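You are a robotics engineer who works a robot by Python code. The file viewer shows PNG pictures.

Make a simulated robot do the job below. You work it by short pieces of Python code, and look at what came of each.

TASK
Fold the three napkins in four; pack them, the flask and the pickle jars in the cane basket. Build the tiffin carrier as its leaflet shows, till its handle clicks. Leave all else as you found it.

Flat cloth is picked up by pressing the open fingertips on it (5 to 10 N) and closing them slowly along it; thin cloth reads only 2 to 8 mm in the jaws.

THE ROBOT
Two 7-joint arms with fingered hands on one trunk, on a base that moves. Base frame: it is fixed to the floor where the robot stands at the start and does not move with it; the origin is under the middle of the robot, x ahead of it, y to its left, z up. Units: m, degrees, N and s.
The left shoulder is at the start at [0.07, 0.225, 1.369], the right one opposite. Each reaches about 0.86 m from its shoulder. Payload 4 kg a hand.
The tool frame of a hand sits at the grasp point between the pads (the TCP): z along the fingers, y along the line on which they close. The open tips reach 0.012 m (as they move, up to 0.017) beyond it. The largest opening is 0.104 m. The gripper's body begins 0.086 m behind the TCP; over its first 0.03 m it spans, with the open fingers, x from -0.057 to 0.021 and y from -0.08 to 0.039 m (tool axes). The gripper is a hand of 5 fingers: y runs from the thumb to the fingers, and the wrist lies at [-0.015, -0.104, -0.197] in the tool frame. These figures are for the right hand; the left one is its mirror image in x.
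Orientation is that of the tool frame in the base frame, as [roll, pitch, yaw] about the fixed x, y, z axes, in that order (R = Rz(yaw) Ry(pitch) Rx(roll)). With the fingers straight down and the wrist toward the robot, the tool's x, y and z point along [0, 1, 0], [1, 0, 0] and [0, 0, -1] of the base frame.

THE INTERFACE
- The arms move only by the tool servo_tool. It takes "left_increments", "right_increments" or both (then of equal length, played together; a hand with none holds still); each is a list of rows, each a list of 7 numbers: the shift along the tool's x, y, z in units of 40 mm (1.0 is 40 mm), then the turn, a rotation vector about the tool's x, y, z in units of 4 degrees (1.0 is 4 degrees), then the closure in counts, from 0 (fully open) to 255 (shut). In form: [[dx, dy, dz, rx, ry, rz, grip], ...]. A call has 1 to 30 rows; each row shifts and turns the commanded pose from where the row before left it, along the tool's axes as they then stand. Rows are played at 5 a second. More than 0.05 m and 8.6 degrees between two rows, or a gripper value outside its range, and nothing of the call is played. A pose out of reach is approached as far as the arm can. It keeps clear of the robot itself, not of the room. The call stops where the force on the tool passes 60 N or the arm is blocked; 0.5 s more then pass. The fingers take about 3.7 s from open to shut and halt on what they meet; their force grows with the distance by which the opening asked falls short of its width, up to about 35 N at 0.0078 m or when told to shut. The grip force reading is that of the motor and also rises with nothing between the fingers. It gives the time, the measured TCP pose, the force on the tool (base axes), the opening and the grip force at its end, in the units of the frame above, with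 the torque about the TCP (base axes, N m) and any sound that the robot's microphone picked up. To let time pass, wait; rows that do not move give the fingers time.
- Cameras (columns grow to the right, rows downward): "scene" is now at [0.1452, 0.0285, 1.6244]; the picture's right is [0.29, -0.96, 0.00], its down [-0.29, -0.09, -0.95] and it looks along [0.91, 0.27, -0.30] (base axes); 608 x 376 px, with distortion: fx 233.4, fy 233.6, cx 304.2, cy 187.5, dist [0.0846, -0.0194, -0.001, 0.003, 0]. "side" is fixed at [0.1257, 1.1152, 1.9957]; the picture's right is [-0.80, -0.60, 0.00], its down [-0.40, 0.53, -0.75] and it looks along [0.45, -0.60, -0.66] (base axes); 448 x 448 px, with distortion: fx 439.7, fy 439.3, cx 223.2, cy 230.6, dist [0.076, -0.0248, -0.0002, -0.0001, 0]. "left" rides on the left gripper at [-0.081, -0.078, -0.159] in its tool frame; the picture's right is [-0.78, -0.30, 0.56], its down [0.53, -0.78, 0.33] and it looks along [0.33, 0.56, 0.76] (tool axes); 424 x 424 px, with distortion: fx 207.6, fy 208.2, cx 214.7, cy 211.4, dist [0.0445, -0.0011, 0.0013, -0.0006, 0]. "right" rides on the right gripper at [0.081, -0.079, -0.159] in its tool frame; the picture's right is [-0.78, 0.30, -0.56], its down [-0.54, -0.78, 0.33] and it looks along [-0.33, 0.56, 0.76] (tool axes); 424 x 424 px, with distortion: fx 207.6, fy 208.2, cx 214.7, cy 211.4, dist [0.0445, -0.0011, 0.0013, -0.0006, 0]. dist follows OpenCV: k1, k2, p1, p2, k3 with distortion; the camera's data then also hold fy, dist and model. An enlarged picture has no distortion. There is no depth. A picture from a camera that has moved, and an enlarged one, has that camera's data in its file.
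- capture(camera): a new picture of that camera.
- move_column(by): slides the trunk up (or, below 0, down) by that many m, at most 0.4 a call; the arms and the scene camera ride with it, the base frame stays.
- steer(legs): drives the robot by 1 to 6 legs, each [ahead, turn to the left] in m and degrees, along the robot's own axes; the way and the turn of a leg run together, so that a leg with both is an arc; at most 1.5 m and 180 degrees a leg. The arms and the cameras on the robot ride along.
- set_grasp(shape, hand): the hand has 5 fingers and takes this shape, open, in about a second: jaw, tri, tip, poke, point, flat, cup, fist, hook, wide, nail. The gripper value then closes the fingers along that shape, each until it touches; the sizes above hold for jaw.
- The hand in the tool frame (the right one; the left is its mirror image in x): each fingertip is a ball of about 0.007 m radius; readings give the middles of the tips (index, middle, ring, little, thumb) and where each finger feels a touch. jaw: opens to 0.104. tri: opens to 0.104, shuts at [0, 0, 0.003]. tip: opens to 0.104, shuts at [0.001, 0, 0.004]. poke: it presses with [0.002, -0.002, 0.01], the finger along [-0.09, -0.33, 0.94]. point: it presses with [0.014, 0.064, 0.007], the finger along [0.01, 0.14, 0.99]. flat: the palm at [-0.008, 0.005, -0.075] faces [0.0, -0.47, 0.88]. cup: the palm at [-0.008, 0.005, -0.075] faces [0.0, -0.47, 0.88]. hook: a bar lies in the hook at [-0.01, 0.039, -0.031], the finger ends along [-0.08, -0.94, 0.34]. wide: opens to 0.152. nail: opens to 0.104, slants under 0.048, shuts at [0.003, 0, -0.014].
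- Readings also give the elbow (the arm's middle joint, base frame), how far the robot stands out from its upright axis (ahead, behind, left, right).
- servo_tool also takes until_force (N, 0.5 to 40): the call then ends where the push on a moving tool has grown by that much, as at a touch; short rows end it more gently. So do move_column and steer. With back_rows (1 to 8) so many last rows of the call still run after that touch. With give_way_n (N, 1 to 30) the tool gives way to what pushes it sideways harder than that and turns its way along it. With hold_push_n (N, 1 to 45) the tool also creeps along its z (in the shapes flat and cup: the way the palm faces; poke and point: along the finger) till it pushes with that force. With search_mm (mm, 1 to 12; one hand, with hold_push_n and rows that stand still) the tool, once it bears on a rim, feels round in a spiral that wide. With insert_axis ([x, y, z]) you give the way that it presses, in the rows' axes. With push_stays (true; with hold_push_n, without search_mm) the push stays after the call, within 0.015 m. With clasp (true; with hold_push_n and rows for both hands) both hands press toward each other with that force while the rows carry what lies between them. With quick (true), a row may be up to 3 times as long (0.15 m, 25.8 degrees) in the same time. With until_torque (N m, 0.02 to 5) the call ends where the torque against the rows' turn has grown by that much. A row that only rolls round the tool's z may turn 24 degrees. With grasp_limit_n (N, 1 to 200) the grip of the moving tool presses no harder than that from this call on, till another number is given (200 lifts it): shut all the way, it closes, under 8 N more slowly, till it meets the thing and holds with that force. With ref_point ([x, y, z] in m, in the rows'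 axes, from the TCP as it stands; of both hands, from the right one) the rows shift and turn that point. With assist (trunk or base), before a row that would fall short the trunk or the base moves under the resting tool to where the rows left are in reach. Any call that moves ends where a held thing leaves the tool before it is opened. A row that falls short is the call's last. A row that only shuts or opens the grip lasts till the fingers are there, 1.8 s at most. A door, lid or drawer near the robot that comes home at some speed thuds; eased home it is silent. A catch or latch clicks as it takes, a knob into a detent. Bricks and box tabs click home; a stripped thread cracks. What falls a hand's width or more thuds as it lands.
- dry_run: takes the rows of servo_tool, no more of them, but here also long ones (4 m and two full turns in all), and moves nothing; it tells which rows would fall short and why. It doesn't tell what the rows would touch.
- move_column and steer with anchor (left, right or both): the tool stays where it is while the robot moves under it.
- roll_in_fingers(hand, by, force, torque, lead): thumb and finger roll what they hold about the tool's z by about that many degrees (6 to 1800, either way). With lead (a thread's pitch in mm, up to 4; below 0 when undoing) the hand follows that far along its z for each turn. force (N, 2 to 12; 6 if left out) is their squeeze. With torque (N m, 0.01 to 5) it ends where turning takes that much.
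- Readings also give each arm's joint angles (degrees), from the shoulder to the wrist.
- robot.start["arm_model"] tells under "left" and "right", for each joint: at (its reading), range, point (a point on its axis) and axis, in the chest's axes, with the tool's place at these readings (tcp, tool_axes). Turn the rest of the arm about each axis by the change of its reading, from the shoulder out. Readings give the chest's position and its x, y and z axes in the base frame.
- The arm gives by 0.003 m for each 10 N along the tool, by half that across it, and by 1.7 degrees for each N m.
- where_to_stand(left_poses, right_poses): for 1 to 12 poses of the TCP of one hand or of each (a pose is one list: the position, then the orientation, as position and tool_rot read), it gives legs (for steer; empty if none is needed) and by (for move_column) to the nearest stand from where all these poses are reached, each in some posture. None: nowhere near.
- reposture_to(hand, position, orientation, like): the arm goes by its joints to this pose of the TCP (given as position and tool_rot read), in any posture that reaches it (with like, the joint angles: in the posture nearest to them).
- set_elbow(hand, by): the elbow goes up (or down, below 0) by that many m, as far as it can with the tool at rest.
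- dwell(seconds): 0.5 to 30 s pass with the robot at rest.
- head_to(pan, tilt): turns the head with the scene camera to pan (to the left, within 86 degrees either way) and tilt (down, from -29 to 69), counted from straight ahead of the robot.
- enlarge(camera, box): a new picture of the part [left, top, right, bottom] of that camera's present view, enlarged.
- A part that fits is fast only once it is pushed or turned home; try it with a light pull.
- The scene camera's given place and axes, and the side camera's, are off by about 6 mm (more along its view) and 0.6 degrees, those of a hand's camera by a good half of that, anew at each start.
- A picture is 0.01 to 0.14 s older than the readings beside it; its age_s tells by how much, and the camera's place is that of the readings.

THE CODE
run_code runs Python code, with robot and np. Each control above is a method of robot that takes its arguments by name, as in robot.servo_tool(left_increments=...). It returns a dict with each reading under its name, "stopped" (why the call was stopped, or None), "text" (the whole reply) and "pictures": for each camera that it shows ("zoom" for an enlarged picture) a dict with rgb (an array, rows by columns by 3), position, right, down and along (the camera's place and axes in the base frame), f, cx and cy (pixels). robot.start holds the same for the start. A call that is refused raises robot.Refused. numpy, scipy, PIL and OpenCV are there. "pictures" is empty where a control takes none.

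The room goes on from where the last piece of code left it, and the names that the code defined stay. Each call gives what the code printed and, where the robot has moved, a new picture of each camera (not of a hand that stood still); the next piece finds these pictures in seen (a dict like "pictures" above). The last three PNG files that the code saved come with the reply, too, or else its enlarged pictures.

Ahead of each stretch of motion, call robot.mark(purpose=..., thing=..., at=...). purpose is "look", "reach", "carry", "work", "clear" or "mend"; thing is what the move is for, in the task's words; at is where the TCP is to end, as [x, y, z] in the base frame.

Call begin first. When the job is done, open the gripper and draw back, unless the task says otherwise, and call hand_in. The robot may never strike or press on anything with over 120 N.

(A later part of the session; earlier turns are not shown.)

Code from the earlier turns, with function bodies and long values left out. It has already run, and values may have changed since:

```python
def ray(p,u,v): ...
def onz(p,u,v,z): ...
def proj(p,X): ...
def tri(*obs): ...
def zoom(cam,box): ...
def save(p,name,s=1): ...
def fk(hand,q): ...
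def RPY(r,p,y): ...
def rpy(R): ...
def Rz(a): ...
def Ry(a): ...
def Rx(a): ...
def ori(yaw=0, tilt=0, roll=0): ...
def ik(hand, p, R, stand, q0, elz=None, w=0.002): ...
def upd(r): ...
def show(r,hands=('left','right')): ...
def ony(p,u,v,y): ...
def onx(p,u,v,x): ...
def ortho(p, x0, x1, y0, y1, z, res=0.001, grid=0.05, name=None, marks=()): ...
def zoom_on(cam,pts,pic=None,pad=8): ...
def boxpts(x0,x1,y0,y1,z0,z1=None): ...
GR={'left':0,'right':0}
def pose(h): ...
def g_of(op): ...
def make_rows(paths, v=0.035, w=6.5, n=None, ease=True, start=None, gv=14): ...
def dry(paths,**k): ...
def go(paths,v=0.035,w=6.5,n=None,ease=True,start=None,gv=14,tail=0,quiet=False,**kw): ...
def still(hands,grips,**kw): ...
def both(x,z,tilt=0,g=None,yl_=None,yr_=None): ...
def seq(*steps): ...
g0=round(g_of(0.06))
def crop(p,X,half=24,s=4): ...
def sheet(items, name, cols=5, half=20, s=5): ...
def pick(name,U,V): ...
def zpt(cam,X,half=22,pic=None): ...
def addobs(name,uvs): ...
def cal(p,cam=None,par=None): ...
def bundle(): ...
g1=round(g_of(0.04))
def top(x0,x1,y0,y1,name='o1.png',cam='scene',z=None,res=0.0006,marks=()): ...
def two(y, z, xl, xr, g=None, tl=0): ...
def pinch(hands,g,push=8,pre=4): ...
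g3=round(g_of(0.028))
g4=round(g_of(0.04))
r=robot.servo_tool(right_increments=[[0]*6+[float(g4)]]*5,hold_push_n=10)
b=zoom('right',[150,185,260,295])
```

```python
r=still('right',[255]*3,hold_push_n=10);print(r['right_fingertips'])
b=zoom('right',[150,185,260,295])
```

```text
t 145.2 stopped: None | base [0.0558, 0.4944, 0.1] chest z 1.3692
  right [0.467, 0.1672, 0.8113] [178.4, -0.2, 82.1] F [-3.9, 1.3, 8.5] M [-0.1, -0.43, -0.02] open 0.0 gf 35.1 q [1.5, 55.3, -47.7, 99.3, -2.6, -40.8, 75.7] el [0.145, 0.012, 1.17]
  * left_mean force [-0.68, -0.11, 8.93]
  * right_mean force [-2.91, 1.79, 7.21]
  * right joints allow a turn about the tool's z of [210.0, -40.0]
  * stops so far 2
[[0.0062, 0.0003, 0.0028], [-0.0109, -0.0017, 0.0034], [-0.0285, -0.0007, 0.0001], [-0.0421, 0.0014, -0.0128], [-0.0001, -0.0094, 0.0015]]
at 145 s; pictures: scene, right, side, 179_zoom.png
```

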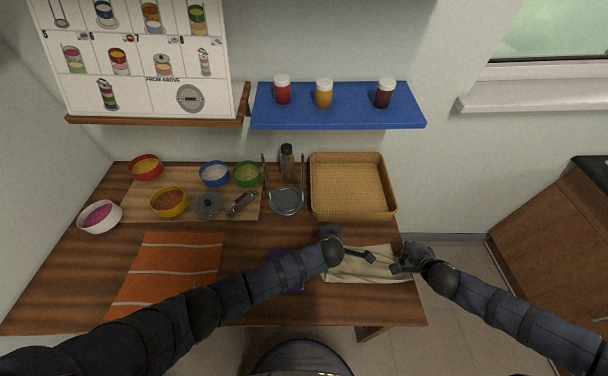

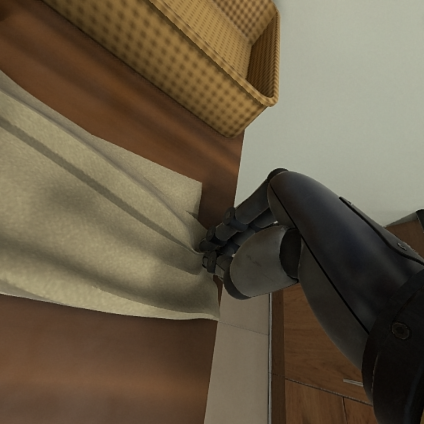

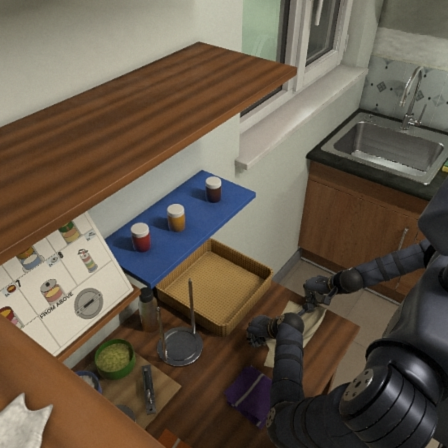

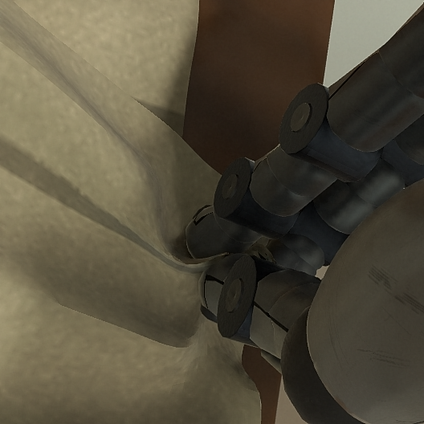

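```python
robot.mark(purpose='mend',thing='cream napkin (hang it straight)',at=[0.57,0.185,1.03])
yl,yr=0.415,0.185
def lr(xl,zl,xr,zr,t=0,g=None): return {'left':([xl,yl,zl],ori(0,t),g),'right':([xr,yr,zr],ori(0,t),g)}
r=go({'left':[([0.512,0.396,0.88],ori(-8)),([0.52,0.41,0.97],ori(-2)),([0.565,yl,1.052],ori(0,5))],
      'right':[([0.475,0.172,0.875],ori(-6)),([0.51,0.182,0.955],ori(-2)),([0.565,yr,1.032],ori(0,5))]},v=0.025)
a=zoom('side',[215,265,345,395])
```

```text
t 148.8 stopped: None | base [0.0558, 0.4944, 0.1] chest z 1.3691
  left [0.5658, 0.4139, 1.0478] [175.3, -0.3, 89.9] F [0.2, -0.3, -0.8] M [-0.2, 0.14, -0.09] open 0.0 gf 35.0 q [39.2, -1.5, -60.5, 97.0, -3.1, -97.2, 60.0] el [0.343, 0.698, 1.12]
  right [0.5651, 0.1846, 1.026] [175.2, 0.1, 89.9] F [2.7, 0.7, -1.2] M [0.08, 0.31, -0.11] open 0.0 gf 35.0 q [26.3, 66.3, -44.8, 117.0, 31.5, -56.9, 52.9] el [0.203, -0.022, 1.245]
  * left joints allow a turn about the tool's z of [180.0, -30.0]
  * right joints allow a turn about the tool's z of [70.0, -210.0]
  * stops so far 2
at 149 s; pictures: scene, right, left, side, 182_zoom.png
```

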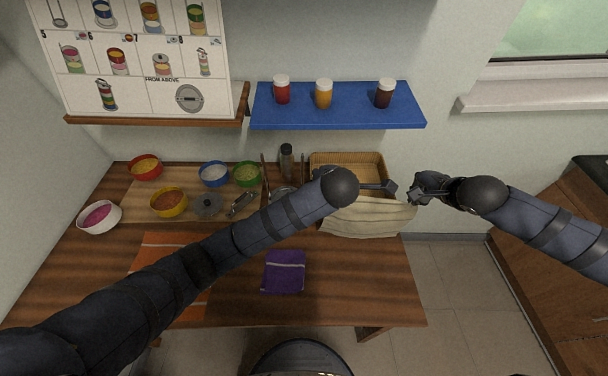

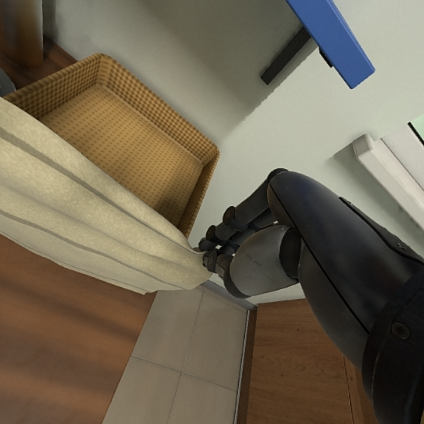

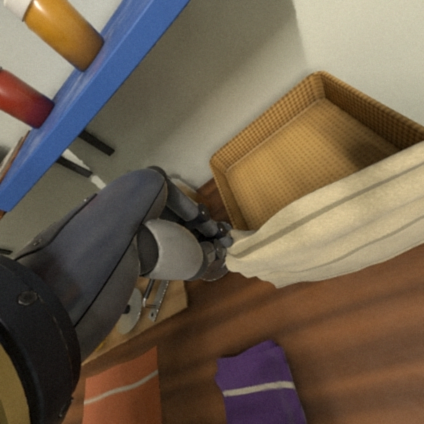

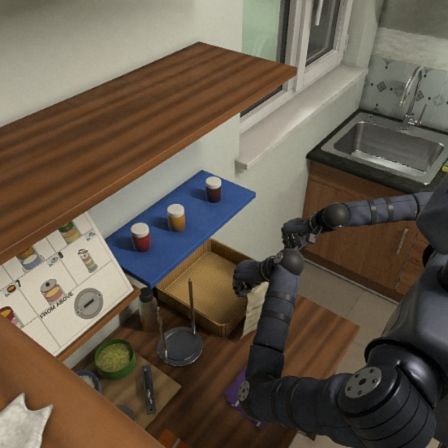

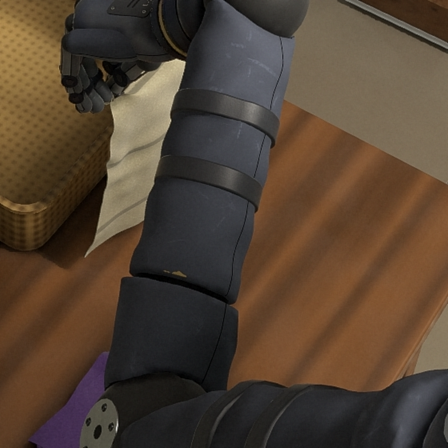

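```python
print(tri((cal(a,'side'),84,257),(cal(seen['scene'],'scene'),318,229)))
robot.mark(purpose='mend',thing='cream napkin (lay its lower half)',at=[0.40,0.185,0.885])
r=go(seq(lr(0.535,1.022,0.535,1.001,4),lr(0.46,0.958,0.46,0.937,2),lr(0.395,0.905,0.395,0.884,0)),v=0.02)
p=top(0.33,0.61,0.12,0.48)
```

```text
(array([0.5748, 0.438 , 0.8283]), [0.0017, 0.0017])
t 152.2 stopped: None | base [0.0558, 0.4944, 0.1] chest z 1.3695
  left [0.3959, 0.4154, 0.9035] [179.6, -0.1, 89.8] F [0.9, -1.6, 0.4] M [0.06, 0.12, 0.02] open 0.0 gf 35.2 q [17.8, 4.9, -77.1, 102.9, -18.0, -93.5, 75.3] el [0.233, 0.733, 1.056]
  right [0.3946, 0.1848, 0.8842] [179.9, -0.3, 90.2] F [-0.5, 3.8, -0.1] M [-0.38, -0.04, 0.03] open 0.0 gf 35.0 q [-7.0, 71.4, -47.9, 121.6, -4.7, -44.5, 80.9] el [0.124, -0.033, 1.25]
  * left joints allow a turn about the tool's z of [230.0, -30.0]
  * right joints allow a turn about the tool's z of [90.0, -30.0]
  * stops so far 2
at 152 s; pictures: scene, right, left, side, o1.png
```

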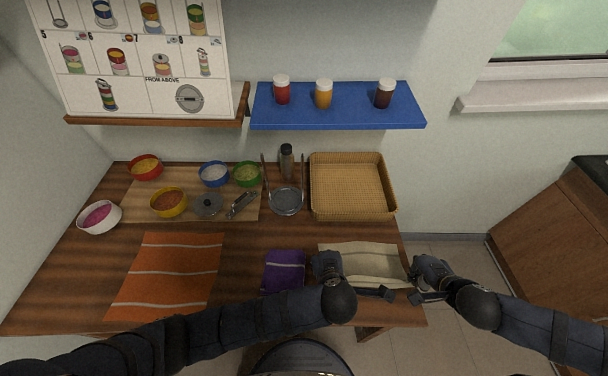

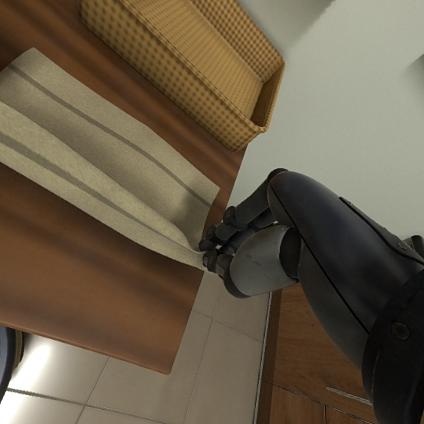

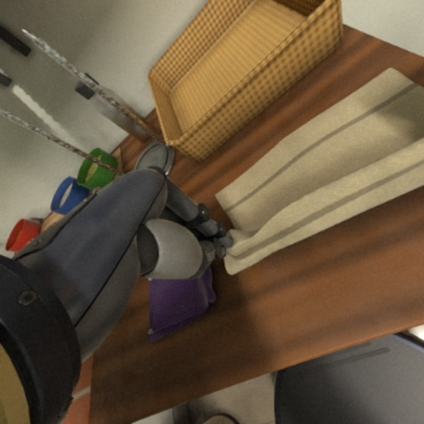

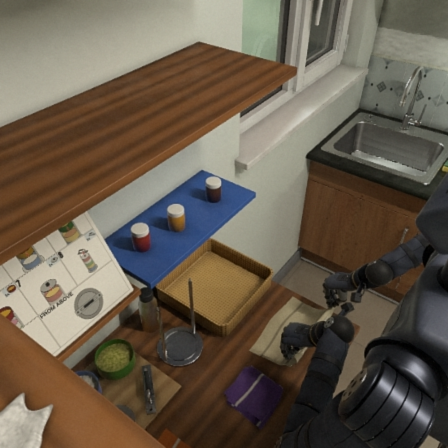

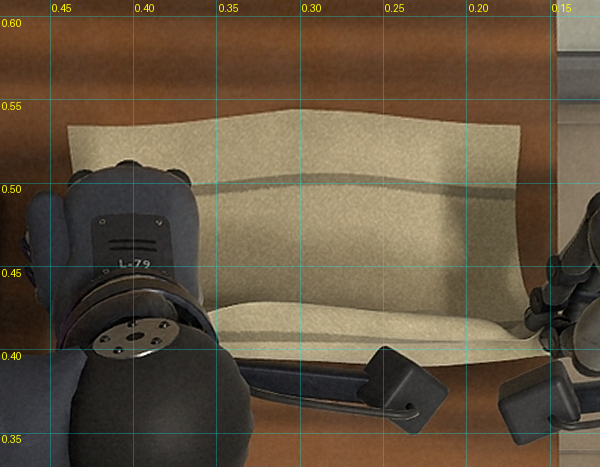

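```python
robot.mark(purpose='work',thing='cream napkin (first fold, corner on corner)',at=[0.479,0.185,0.82])
yl,yr=0.417,0.185
r=go(seq(lr(0.452,0.872,0.440,0.860,-4),lr(0.499,0.820,0.479,0.819,-8)),v=0.018,quiet=True)
robot.mark(purpose='clear',thing='cream napkin',at=[0.43,0.18,0.91])
r=go({'left':[([0.506,yl,0.826],ori(0,-8),g1),([0.512,yl+0.002,0.872],ori(-6,-4),g1),([0.51,0.42,0.915],ori(-40,0),g0)],
      'right':[([0.488,yr,0.825],ori(0,-8),g1),([0.49,yr,0.872],ori(6,-4),g1),([0.44,0.19,0.915],ori(40,0),g0)]},v=0.025)
p1=top(0.35,0.58,0.12,0.48,name='o1.png',cam='right',res=0.0005)
p2=top(0.35,0.58,0.12,0.48,name='o2.png',cam='left',res=0.0005)
```

```text
t 159.1 stopped: None | base [0.0558, 0.4944, 0.1] chest z 1.3689
  left [0.5102, 0.4207, 0.9149] [179.9, -0.4, 49.9] F [1.5, -1.2, 0.1] M [0.06, 0.15, -0.05] open 0.0594 gf 0.1 q [36.3, 14.4, -72.6, 95.0, 17.9, -61.8, 35.4] el [0.325, 0.788, 1.111]
  right [0.441, 0.1899, 0.9153] [179.9, -0.1, 130.0] F [0.6, 0.5, -0.6] M [0.09, -0.09, 0.06] open 0.0599 gf 0.0 q [26.1, 77.8, -70.1, 112.3, 55.6, -19.4, 4.3] el [0.171, -0.044, 1.293]
  * left joints allow a turn about the tool's z of [130.0, -60.0]
  * right joints allow a turn about the tool's z of [0.0, 0.0]
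  * stops so far 2
at 159 s; pictures: scene, right, left, side, o1.png, o2.png
```

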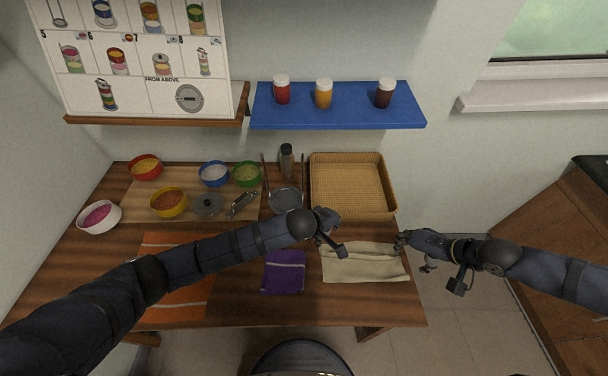

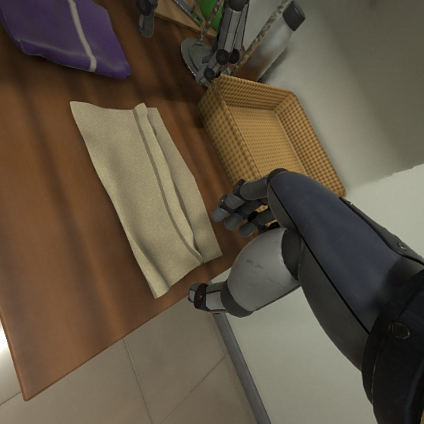

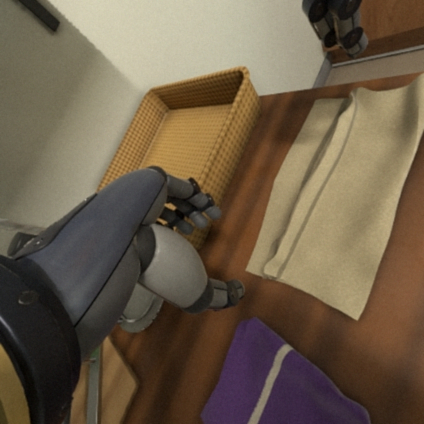

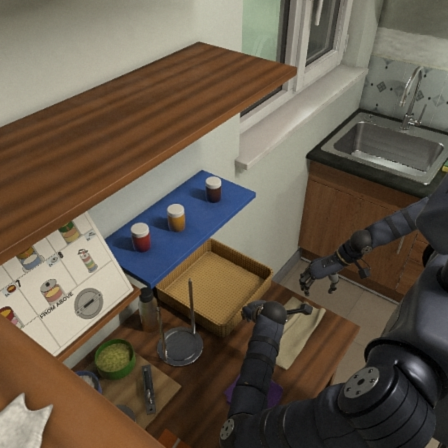

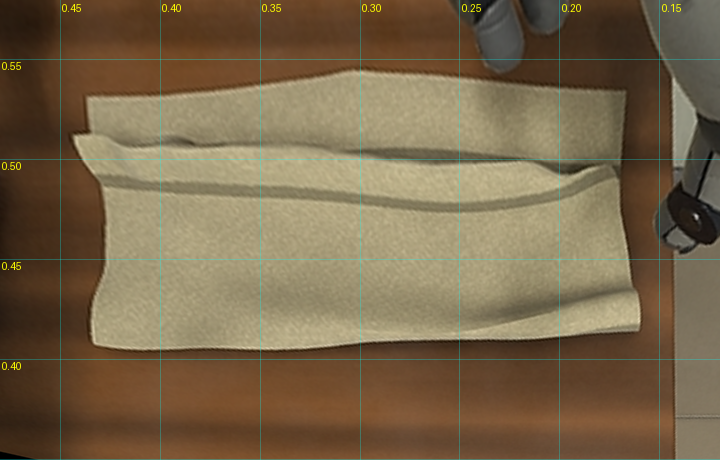

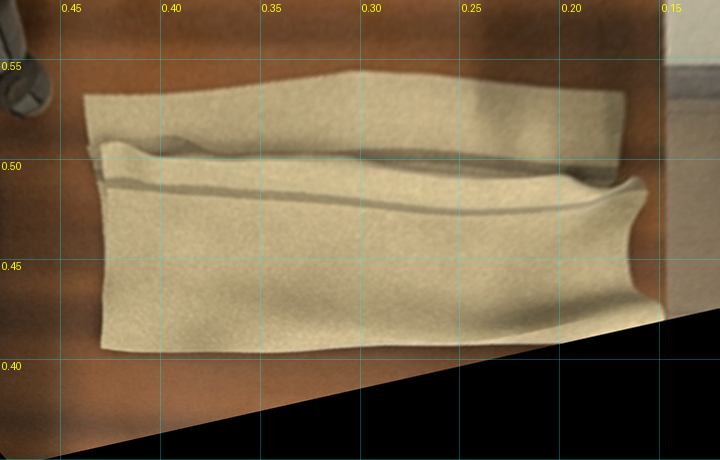

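```python
a=zoom('left',[235,200,335,300]);b=zoom('right',[150,195,240,285]);c=zoom('scene',[312,228,420,295])
```

```text
at 159 s; pictures: 195_zoom.png, 196_zoom.png, 197_zoom.png
```

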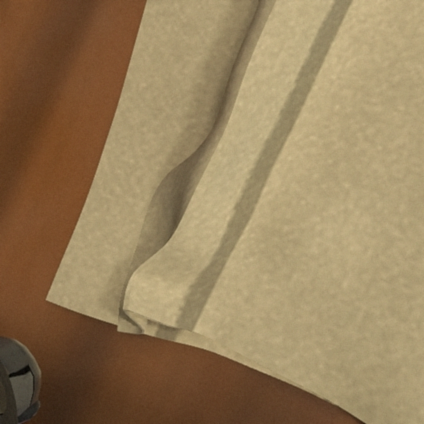

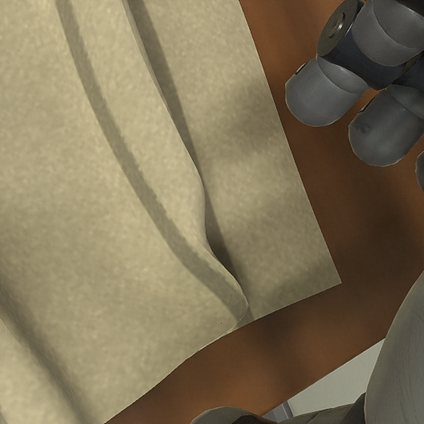

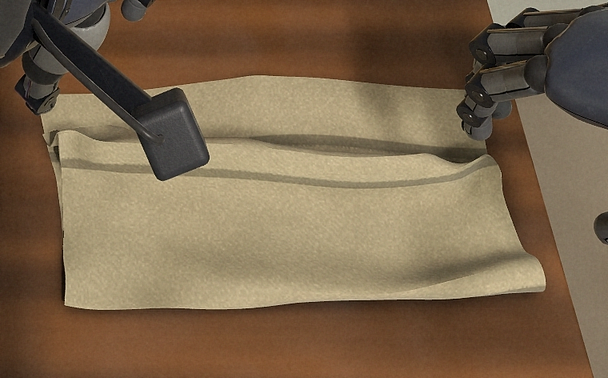

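```python
robot.mark(purpose='mend',thing='cream napkin (take the crease to shake out the tucked edge)',at=[0.417,0.184,0.812])
g5=round(g_of(0.026))
yl,yr=0.414,0.184
pth={'left':[([0.43,yl+0.002,0.875],ori(-10),g5),([0.412,yl,0.843],ori(0,0.3),g5),([0.412,yl,0.817],ori(0,0.3),g5)],
     'right':[([0.42,yr,0.875],ori(10),g5),([0.417,yr,0.843],ori(0,0.6),g5),([0.417,yr,0.817],ori(0,0.6),g5)]}
r=go(pth,quiet=True)
r=pinch(('left','right'),g5,push=9)
a=zoom('left',[160,175,290,305]);b=zoom('right',[140,175,270,305])
```

```text
touch [([0.4116, 0.4132, 0.8122], [-0.4, 1.9, 9.2]), ([0.417, 0.1841, 0.8126], [1.3, -0.3, 9.0])]
t 165.3 stopped: None | base [0.0558, 0.4944, 0.1] chest z 1.3693
  left [0.4107, 0.4131, 0.8121] [179.6, 0.4, 89.8] F [-1.1, 3.1, 9.4] M [-0.21, -0.06, -0.04] open 0.0 gf 35.4 q [14.3, 3.0, -75.0, 84.7, -21.9, -76.3, 79.4] el [0.214, 0.723, 1.05]
  right [0.4159, 0.1849, 0.8133] [179.4, 0.2, 89.9] F [-1.9, 1.1, 9.0] M [-0.27, 0.05, 0.07] open 0.0 gf 35.3 q [-5.3, 59.1, -47.8, 105.8, -7.6, -38.2, 75.6] el [0.122, -0.001, 1.187]
  * left_mean force [-0.61, 2.35, 8.26]
  * right_mean force [-1.6, 1.2, 8.89]
  * left joints allow a turn about the tool's z of [90.0, -20.0]
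  * right joints allow a turn about the tool's z of [170.0, -40.0]
  * stops so far 2
[[[-0.0075, 0.0042, 0.0043], [0.0099, 0.0008, 0.0029], [0.0285, -0.0014, -0.0003], [0.0426, 0.0012, -0.0129], [0.0008, 0.0017, 0.0007]], [[0.006, 0.0016, 0.0038], [-0.0109, 0.0018, 0.0029], [-0.0278, -0.0001, 0.001], [-0.0414, 0.0013, -0.0123], [-0.0001, -0.01, 0.0042]]]
at 165 s; pictures: scene, right, left, side, 201_zoom.png, 202_zoom.png
```

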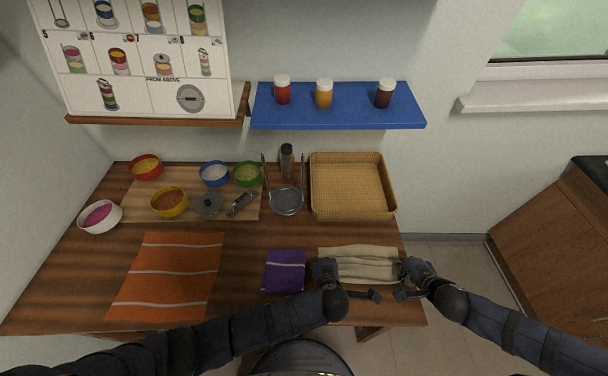

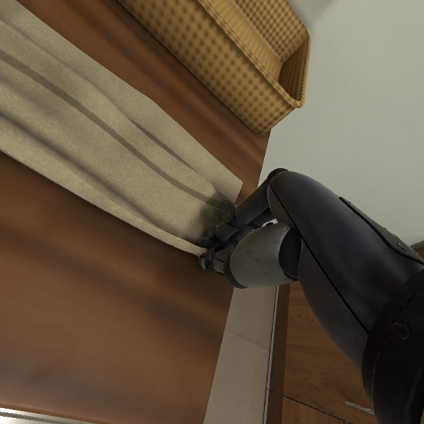

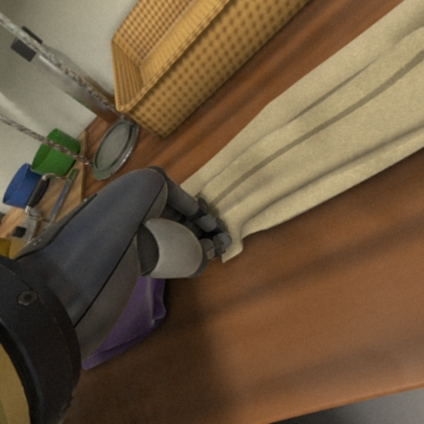

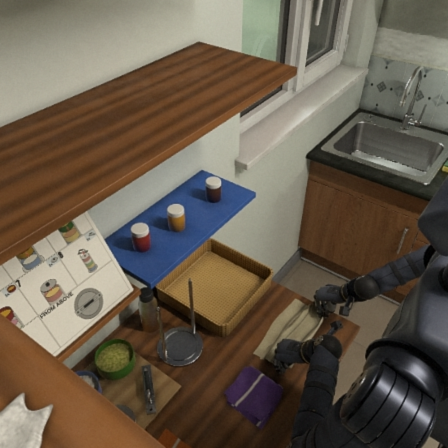

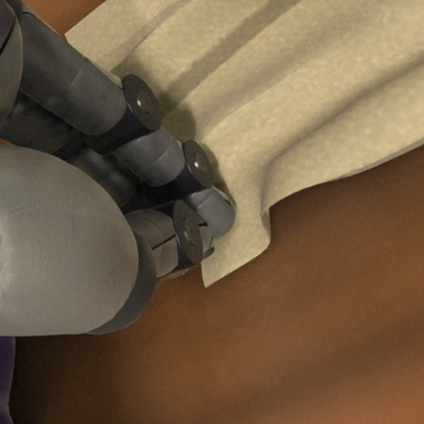

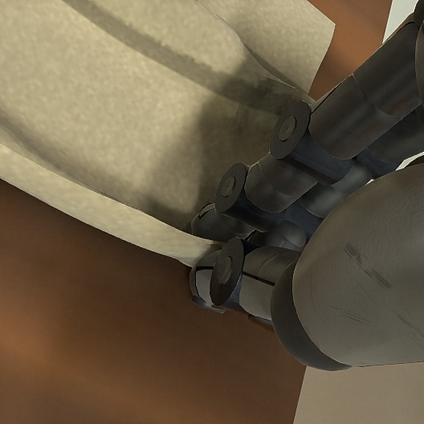

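```python
pl_=cal(a,'left')
cr=onz(pl_,206,288,0.803),onz(pl_,268,240,0.804),onz(pl_,270,210,0.803);print(cr)
robot.mark(purpose='mend',thing='cream napkin (pinch the crease again, left hand)',at=[0.425,0.412,0.812])
g6=round(g_of(0.036))
xn=float(cr[0][0])+0.003+0.025
r=go({'left':[([0.412,0.413,0.832],ori(0,0.5),240),([xn-0.002,0.412,0.835],ori(0,0.7),g6),([xn,0.412,0.817],ori(0,0.7),g6)]},v=0.02,quiet=True)
r=robot.servo_tool(left_increments=[[0]*6+[float(g6)]]*5,hold_push_n=10);show(r,('left',));print(r['left_fingertips'])
a=zoom('left',[160,175,290,305])
```

```text
(array([0.3994, 0.4177, 0.803 ]), array([0.4022, 0.395 , 0.804 ]), array([0.4099, 0.3914, 0.803 ]))
t 169.7 stopped: None | base [0.0558, 0.4944, 0.1] chest z 1.3692
  left [0.4277, 0.4123, 0.8127] [179.7, -0.2, 90.2] F [-0.8, 0.4, 11.4] M [0.38, 0.3, 0.06] open 0.0344 gf 0.0 q [15.4, 1.7, -73.1, 82.5, -21.2, -75.6, 77.8] el [0.221, 0.715, 1.0521]
  * left_mean force [-0.39, -0.19, 9.01]
  * right_mean force [-1.78, 1.45, 8.32]
  * left joints allow a turn about the tool's z of [90.0, -20.0]
  * stops so far 2
[[-0.0056, 0.025, 0.0035], [0.0112, 0.0247, 0.0036], [0.0272, 0.024, 0.0001], [0.0431, 0.0269, -0.012], [0.0009, -0.0255, 0.0028]]
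at 170 s; pictures: scene, left, side, 206_zoom.png
```

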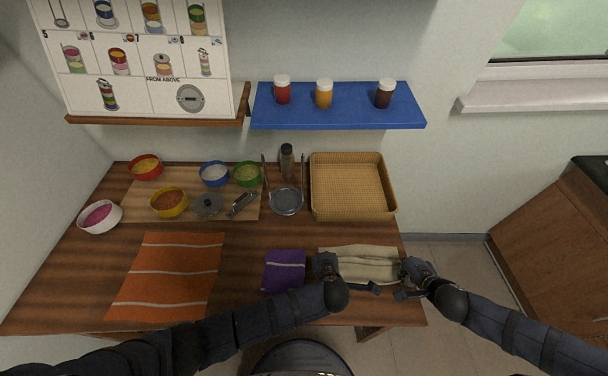

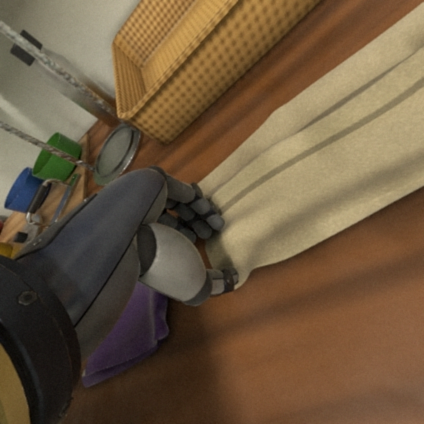

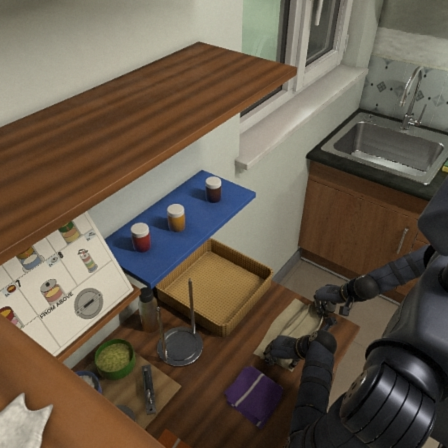

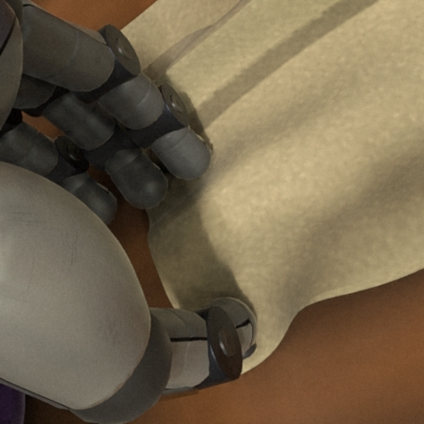

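```python
r=robot.servo_tool(left_increments=[[0,0,0,-0.15,0,0,float(g6)],[0]*6+[float(g6)]]+[[0]*6+[255.]]*3,hold_push_n=10);GR['left']=255;show(r,('left',));print(r['left_fingertips'])
a=zoom('left',[160,175,290,305])
```

```text
t 172.6 stopped: None | base [0.0558, 0.4944, 0.1] chest z 1.3692
  left [0.4281, 0.4109, 0.8134] [179.0, 0.1, 90.2] F [-1.0, -0.1, 10.4] M [0.16, 0.34, -0.05] open 0.0 gf 35.2 q [15.2, 1.8, -73.3, 82.5, -22.0, -75.3, 78.2] el [0.22, 0.715, 1.052]
  * left_mean force [-0.58, -0.7, 10.17]
  * right_mean force [-1.77, 1.55, 8.32]
  * left joints allow a turn about the tool's z of [90.0, -20.0]
  * stops so far 2
[[-0.0074, 0.003, 0.0042], [0.0119, 0.0005, 0.0034], [0.0276, -0.0002, -0.0002], [0.0428, 0.0022, -0.0131], [0.0009, -0.0097, 0.0039]]
at 173 s; pictures: scene, left, side, 209_zoom.png
```

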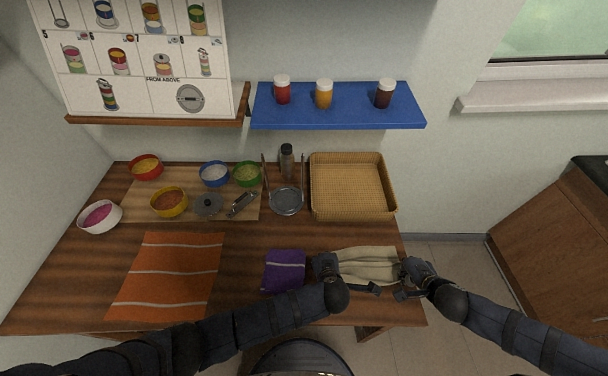

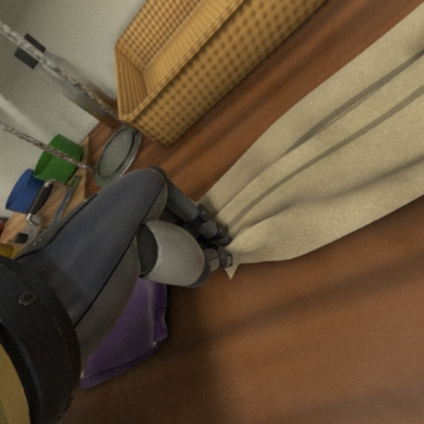

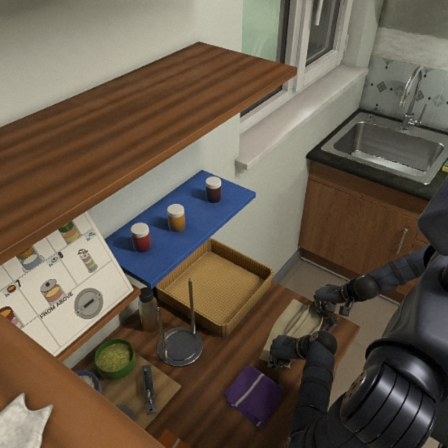

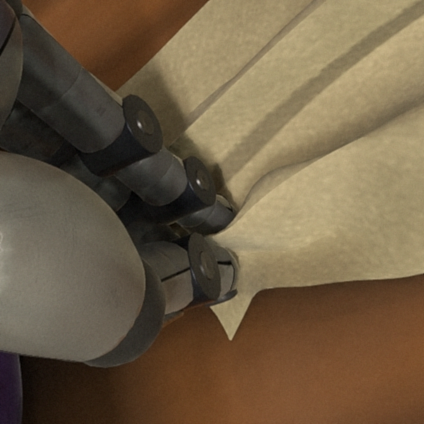

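```python
robot.mark(purpose='mend',thing='cream napkin (hang it from the crease)',at=[0.565,0.184,0.945])
yl,yr=0.412,0.184
r=go(seq(lr(0.445,0.865,0.44,0.87),lr(0.495,0.92,0.495,0.935,4),lr(0.568,0.932,0.568,0.949,8)),v=0.025)
a=zoom('side',[205,275,335,405]);b=zoom('right',[0,110,250,360]);c=zoom('left',[180,110,424,354])
```

```text
t 175.9 stopped: None | base [0.0558, 0.4944, 0.1] chest z 1.3697
  left [0.5675, 0.4131, 0.9281] [171.9, -0.2, 90.1] F [-0.3, 0.0, 0.6] M [-0.06, 0.15, -0.15] open 0.0 gf 35.3 q [29.4, -0.4, -64.3, 84.2, -14.7, -78.2, 66.6] el [0.297, 0.704, 1.087]
  right [0.5682, 0.1833, 0.9439] [172.2, 0.3, 90.1] F [1.0, 2.1, 0.9] M [-0.11, 0.19, 0.06] open 0.0 gf 35.4 q [17.9, 60.2, -46.5, 107.8, 16.6, -46.1, 57.5] el [0.193, -0.005, 1.206]
  * left joints allow a turn about the tool's z of [160.0, -20.0]
  * right joints allow a turn about the tool's z of [100.0, -30.0]
  * stops so far 2
at 176 s; pictures: scene, right, left, side, 212_zoom.png, 213_zoom.png, 214_zoom.png
```

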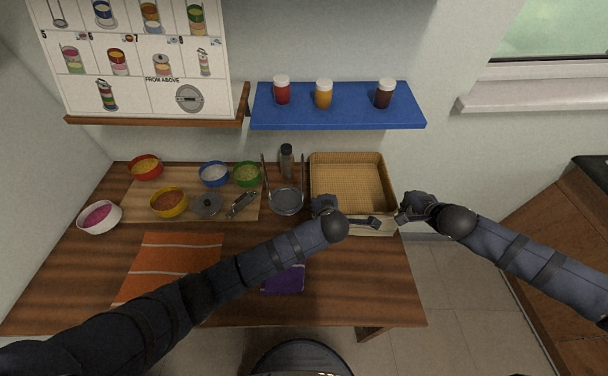

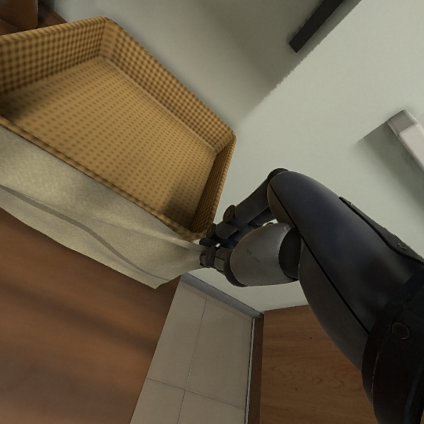

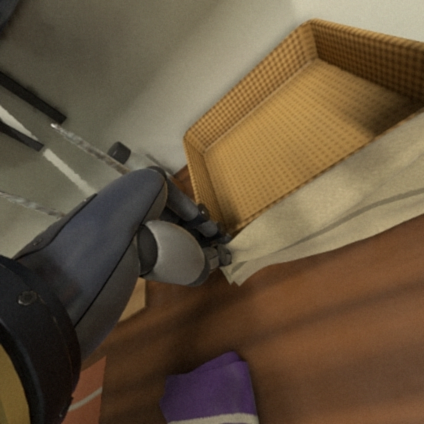

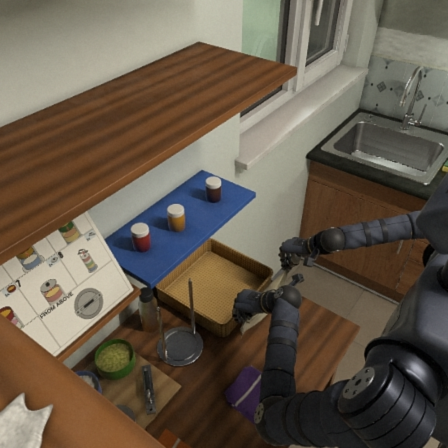

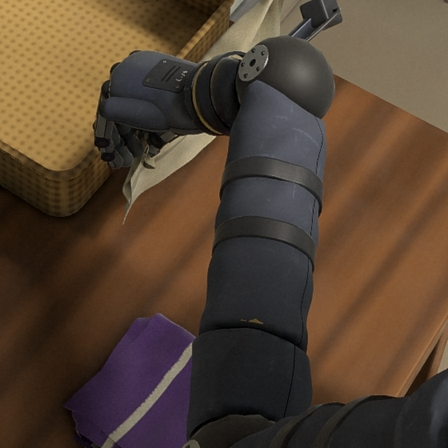

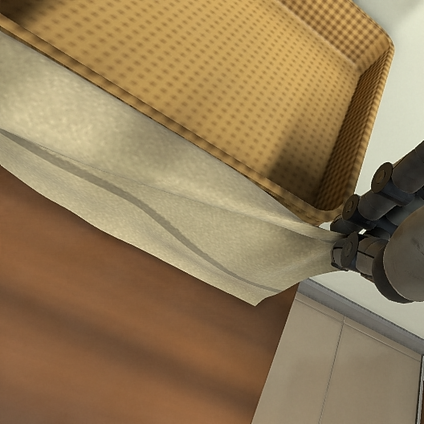

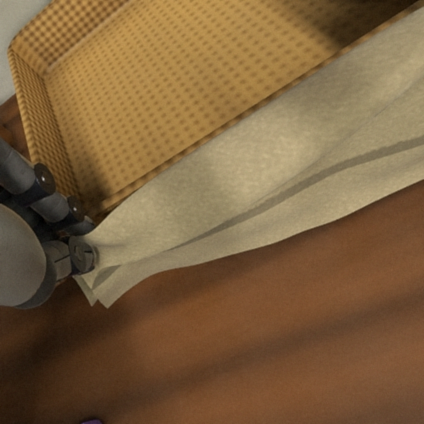

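```python
robot.mark(purpose='work',thing='cream napkin (lay the first fold down)',at=[0.405,0.184,0.822])
r=go(seq(lr(0.543,0.903,0.540,0.918,11),lr(0.49,0.858,0.478,0.866,18),lr(0.45,0.831,0.436,0.835,23),lr(0.421,0.822,0.404,0.822,25)),v=0.02,quiet=True)
robot.mark(purpose='clear',thing='cream napkin',at=[0.41,0.19,0.915])
r=go({'left':[([0.416,yl,0.829],ori(0,23),g1),([0.42,yl+0.003,0.875],ori(-8,14),g1),([0.47,0.42,0.915],ori(-45,0),g0)],
      'right':[([0.399,yr,0.829],ori(0,23),g1),([0.40,yr-0.002,0.875],ori(8,14),g1),([0.41,0.19,0.915],ori(45,0),g0)]},v=0.025)
p1=top(0.35,0.58,0.12,0.48,name='o1.png',cam='right',res=0.0005)
p2=top(0.35,0.58,0.12,0.48,name='o2.png',cam='left',res=0.0005)
```

```text
t 182.9 stopped: None | base [0.0558, 0.4944, 0.1] chest z 1.3692
  left [0.47, 0.4204, 0.9149] [179.8, -0.1, 45.0] F [-1.0, -1.8, 0.1] M [0.12, -0.15, 0.02] open 0.0592 gf 0.0 q [37.2, 17.5, -78.3, 101.0, 18.2, -61.2, 37.5] el [0.325, 0.805, 1.116]
  right [0.4095, 0.1894, 0.9157] [180.0, 0.2, 134.9] F [-0.4, 2.2, -3.1] M [-0.12, -0.2, -0.09] open 0.0582 gf 0.0 q [33.6, 81.5, -82.3, 115.2, 56.8, -14.7, -0.1] el [0.166, -0.049, 1.314]
  * left joints allow a turn about the tool's z of [160.0, -70.0]
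  * right joints allow a turn about the tool's z of [0.0, 0.0]
  * stops so far 2
at 183 s; pictures: scene, right, left, side, o1.png, o2.png
```

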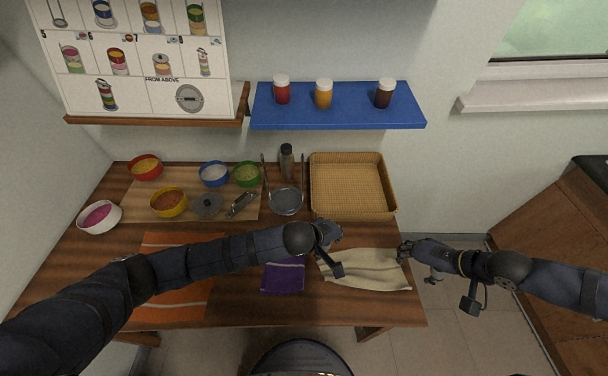

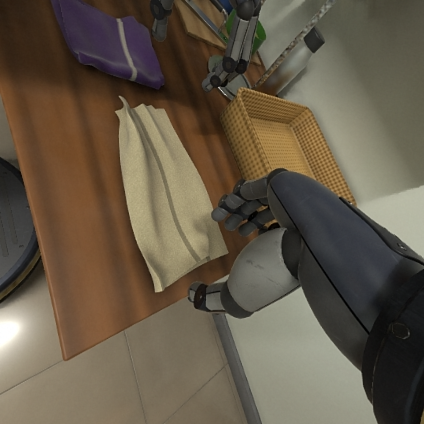

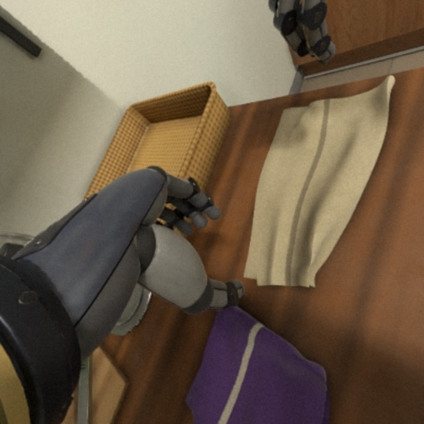

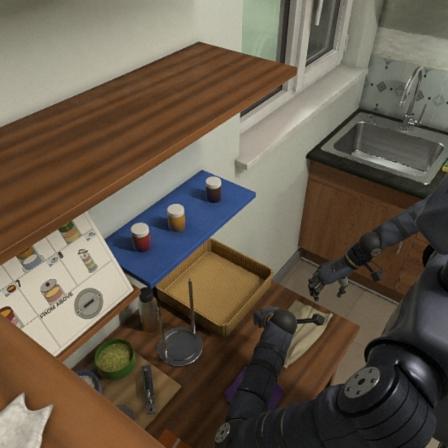

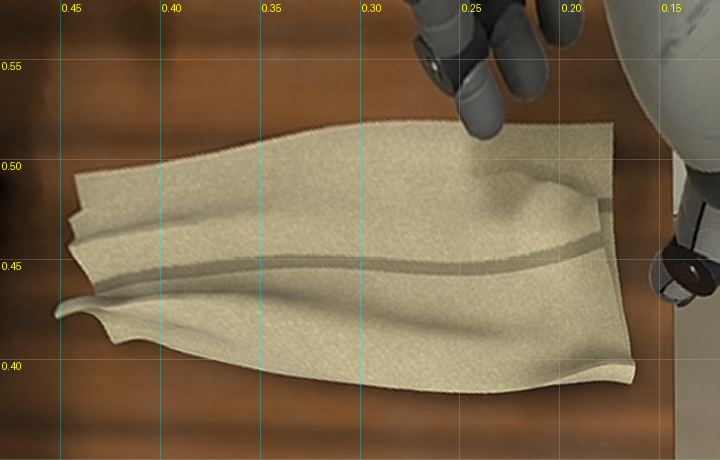

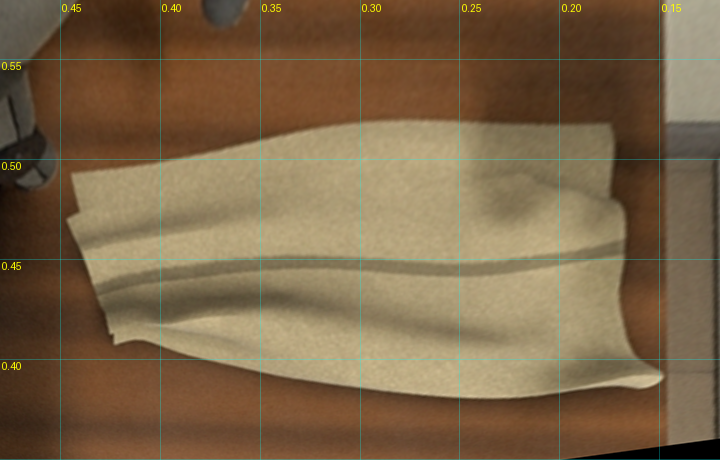

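```python
a=zoom('left',[235,210,335,310]);b=zoom('right',[140,195,240,295]);c=zoom('right',[100,80,200,180])
```

```text
at 183 s; pictures: 223_zoom.png, 224_zoom.png, 225_zoom.png
```

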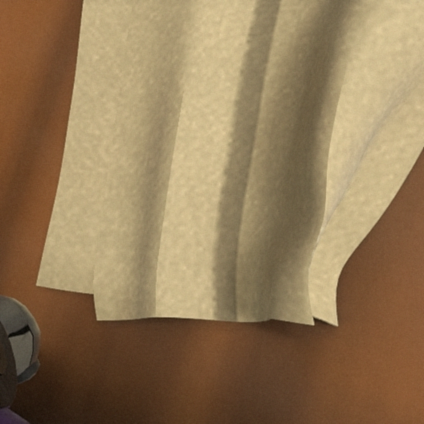

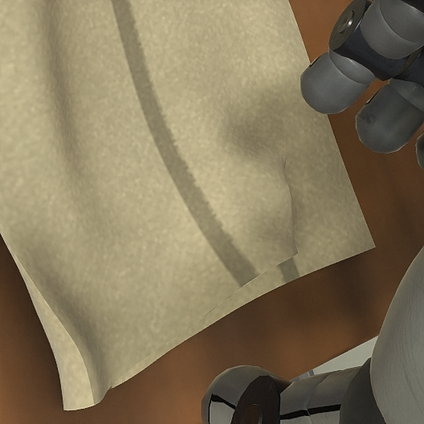

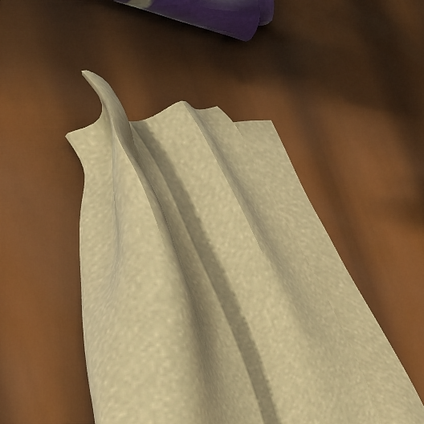

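```python
def two(y,z,xl,xr,g=None,tl=0,b=0.0):
    return {'left':([xl,y,z],Rx(tl)@ori(-90,b),g),'right':([xr,y,z],Rx(tl)@ori(90,b),g)}
xl,xr=0.481,0.398;ym=0.307
for sg in (1,-1):
    dry(seq(two(ym,0.86,xl,xr),two(ym,0.812,xl,xr),two(ym+0.02*sg,0.925,xl,xr),two(ym+0.085*sg,0.945,xl,xr),two(ym-0.01*sg,0.86,xl,xr,None,10*sg),two(ym-0.088*sg,0.821,xl,xr,None,18*sg)))
```

```text
22 rows: left hand would fall short: row 19, 20, 21, 22 (row 19: the arm would meet the robot's body; short by 0.003 m and 0.0 degrees; no clear posture reaches the last pose from here; with assist the robot looks for a place from which the rows are in reach)
left fingertips at the last pose, as now bent (base frame): [[0.475, 0.185, 0.806], [0.492, 0.185, 0.806], [0.509, 0.184, 0.81], [0.523, 0.177, 0.821], [0.481, 0.256, 0.83]]
right fingertips at the last pose, as now bent (base frame): [[0.392, 0.256, 0.829], [0.41, 0.256, 0.829], [0.425, 0.256, 0.833], [0.441, 0.253, 0.845], [0.399, 0.185, 0.807]]
22 rows: every row is in reach
left fingertips at the last pose, as now bent (base frame): [[0.475, 0.359, 0.829], [0.492, 0.359, 0.829], [0.509, 0.36, 0.833], [0.523, 0.361, 0.845], [0.481, 0.43, 0.807]]
right fingertips at the last pose, as now bent (base frame): [[0.392, 0.43, 0.807], [0.41, 0.43, 0.807], [0.425, 0.432, 0.811], [0.441, 0.437, 0.822], [0.398, 0.359, 0.831]]
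at 183 s; pictures: scene, side
```

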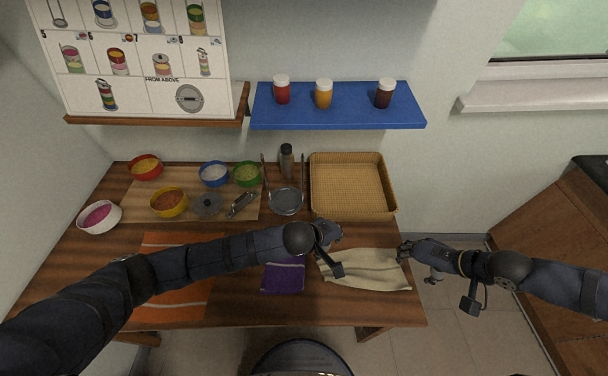

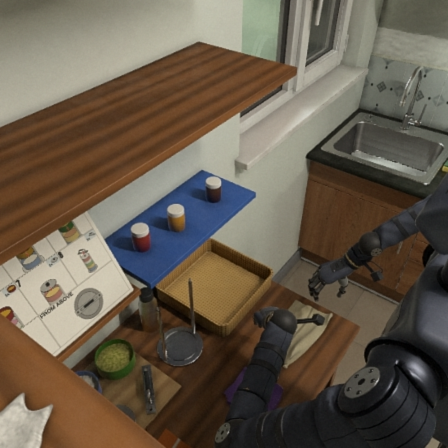

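```python
robot.mark(purpose='reach',thing='cream napkin (middle of the strip)',at=[xr,ym,0.815])
r=go({'left':[([0.48,0.345,0.885],ori(-80),g0),([xl,ym,0.845],ori(-90,0.5),g0),([xl,ym,0.818],ori(-90,0.5),g0)],
      'right':[([0.40,0.27,0.885],ori(80),g0),([xr,ym,0.845],ori(90,0.7),g0),([xr,ym,0.818],ori(90,0.7),g0)]},quiet=True)
robot.mark(purpose='work',thing='cream napkin (pinch for the second fold)',at=[xr,ym,0.812])
if not r['stopped']: r=pinch(('left','right'),g0,push=9)
p=top(0.33,0.56,0.12,0.48)
```

```text
touch [([0.4797, 0.3065, 0.8127], [-1.2, 1.1, 9.6]), ([0.3979, 0.3083, 0.8127], [-1.1, 1.1, 9.7])]
t 191.1 stopped: None | base [0.0559, 0.4944, 0.1] chest z 1.3693
  left [0.4797, 0.3055, 0.8142] [179.1, 0.1, 0.1] F [-0.8, -0.1, 9.7] M [-0.03, 0.1, 0.07] open 0.0 gf 35.6 q [44.7, -8.3, -87.8, 47.1, 77.4, -36.1, -45.1] el [0.356, 0.657, 1.14]
  right [0.3987, 0.3079, 0.8123] [179.3, 0.3, -179.8] F [-1.4, -1.9, 10.6] M [0.02, -0.17, -0.1] open 0.0 gf 35.1 q [37.5, 53.9, -88.6, 93.4, 98.6, -30.7, -74.9] el [0.255, 0.019, 1.203]
  * left_mean force [-1.33, -0.21, 9.72]
  * right_mean force [-1.31, -1.36, 8.58]
  * left joints allow a turn about the tool's z of [10.0, 0.0]
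  * right joints allow a turn about the tool's z of [10.0, -80.0]
  * stops so far 2
[[[-0.0069, 0.0135, 0.0059], [0.0136, 0.0041, 0.0037], [0.0276, 0.0, 0.0012], [0.0425, 0.0022, -0.0115], [-0.0045, 0.0018, -0.0018]], [[0.0057, -0.0003, 0.0025], [-0.0105, 0.0004, 0.0038], [-0.0278, 0.0, 0.0016], [-0.0431, 0.001, -0.0122], [-0.0011, -0.0144, 0.0037]]]
at 191 s; pictures: scene, right, left, side, o1.png
```

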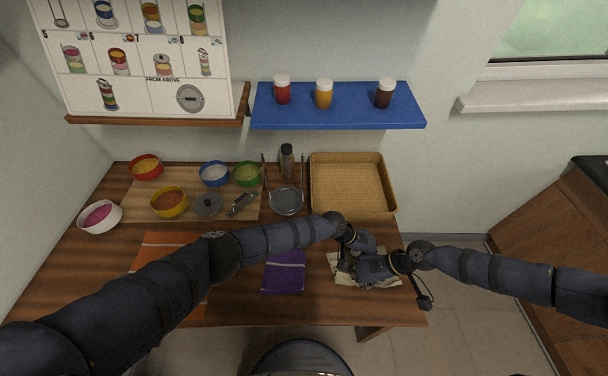

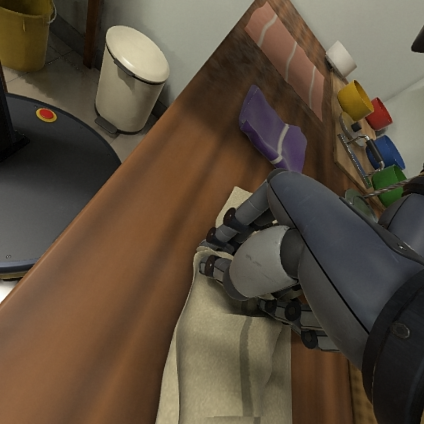

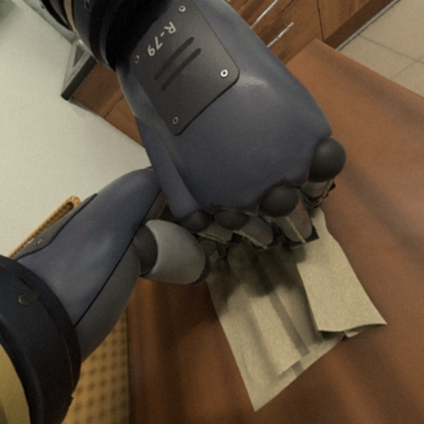

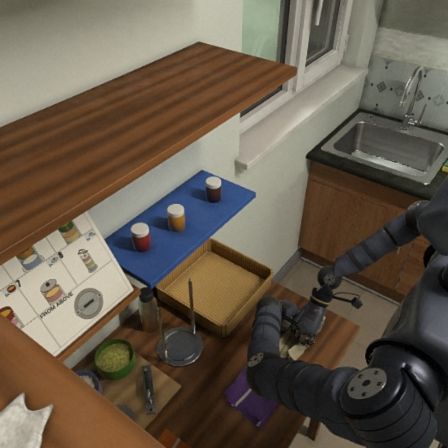

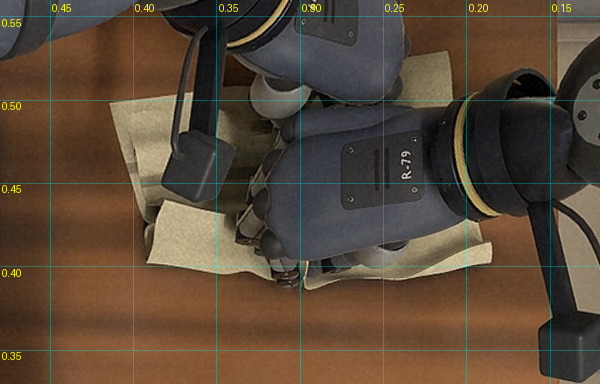

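```python
robot.mark(purpose='work',thing='cream napkin (second fold)',at=[0.40,0.225,0.94])
xl,xr=0.480,0.399
r=go(seq(two(0.305,0.865,xl,xr),two(0.285,0.925,xl,xr),two(0.228,0.945,xl,xr)),v=0.022)
a=zoom('right',[110,200,300,390]);b=zoom('left',[170,160,380,370])
```

```text
t 193.8 stopped: None | base [0.0558, 0.4944, 0.1] chest z 1.3695
  left [0.4803, 0.2288, 0.9393] [-179.5, 0.1, 0.1] F [0.0, 1.4, -0.2] M [-0.29, 0.35, -0.1] open 0.0 gf 35.3 q [55.7, -15.4, -86.5, 55.1, 70.0, -47.3, -24.2] el [0.386, 0.617, 1.194]
  right [0.3987, 0.2271, 0.9397] [179.6, -0.5, -179.8] F [-1.8, 1.2, -2.8] M [0.07, -0.12, 0.07] open 0.0 gf 35.3 q [44.0, 74.6, -81.7, 109.6, 107.2, -43.4, -76.7] el [0.202, -0.038, 1.295]
  * left joints allow a turn about the tool's z of [0.0, -40.0]
  * right joints allow a turn about the tool's z of [30.0, -70.0]
  * stops so far 2
at 194 s; pictures: scene, right, left, side, 237_zoom.png, 238_zoom.png
```

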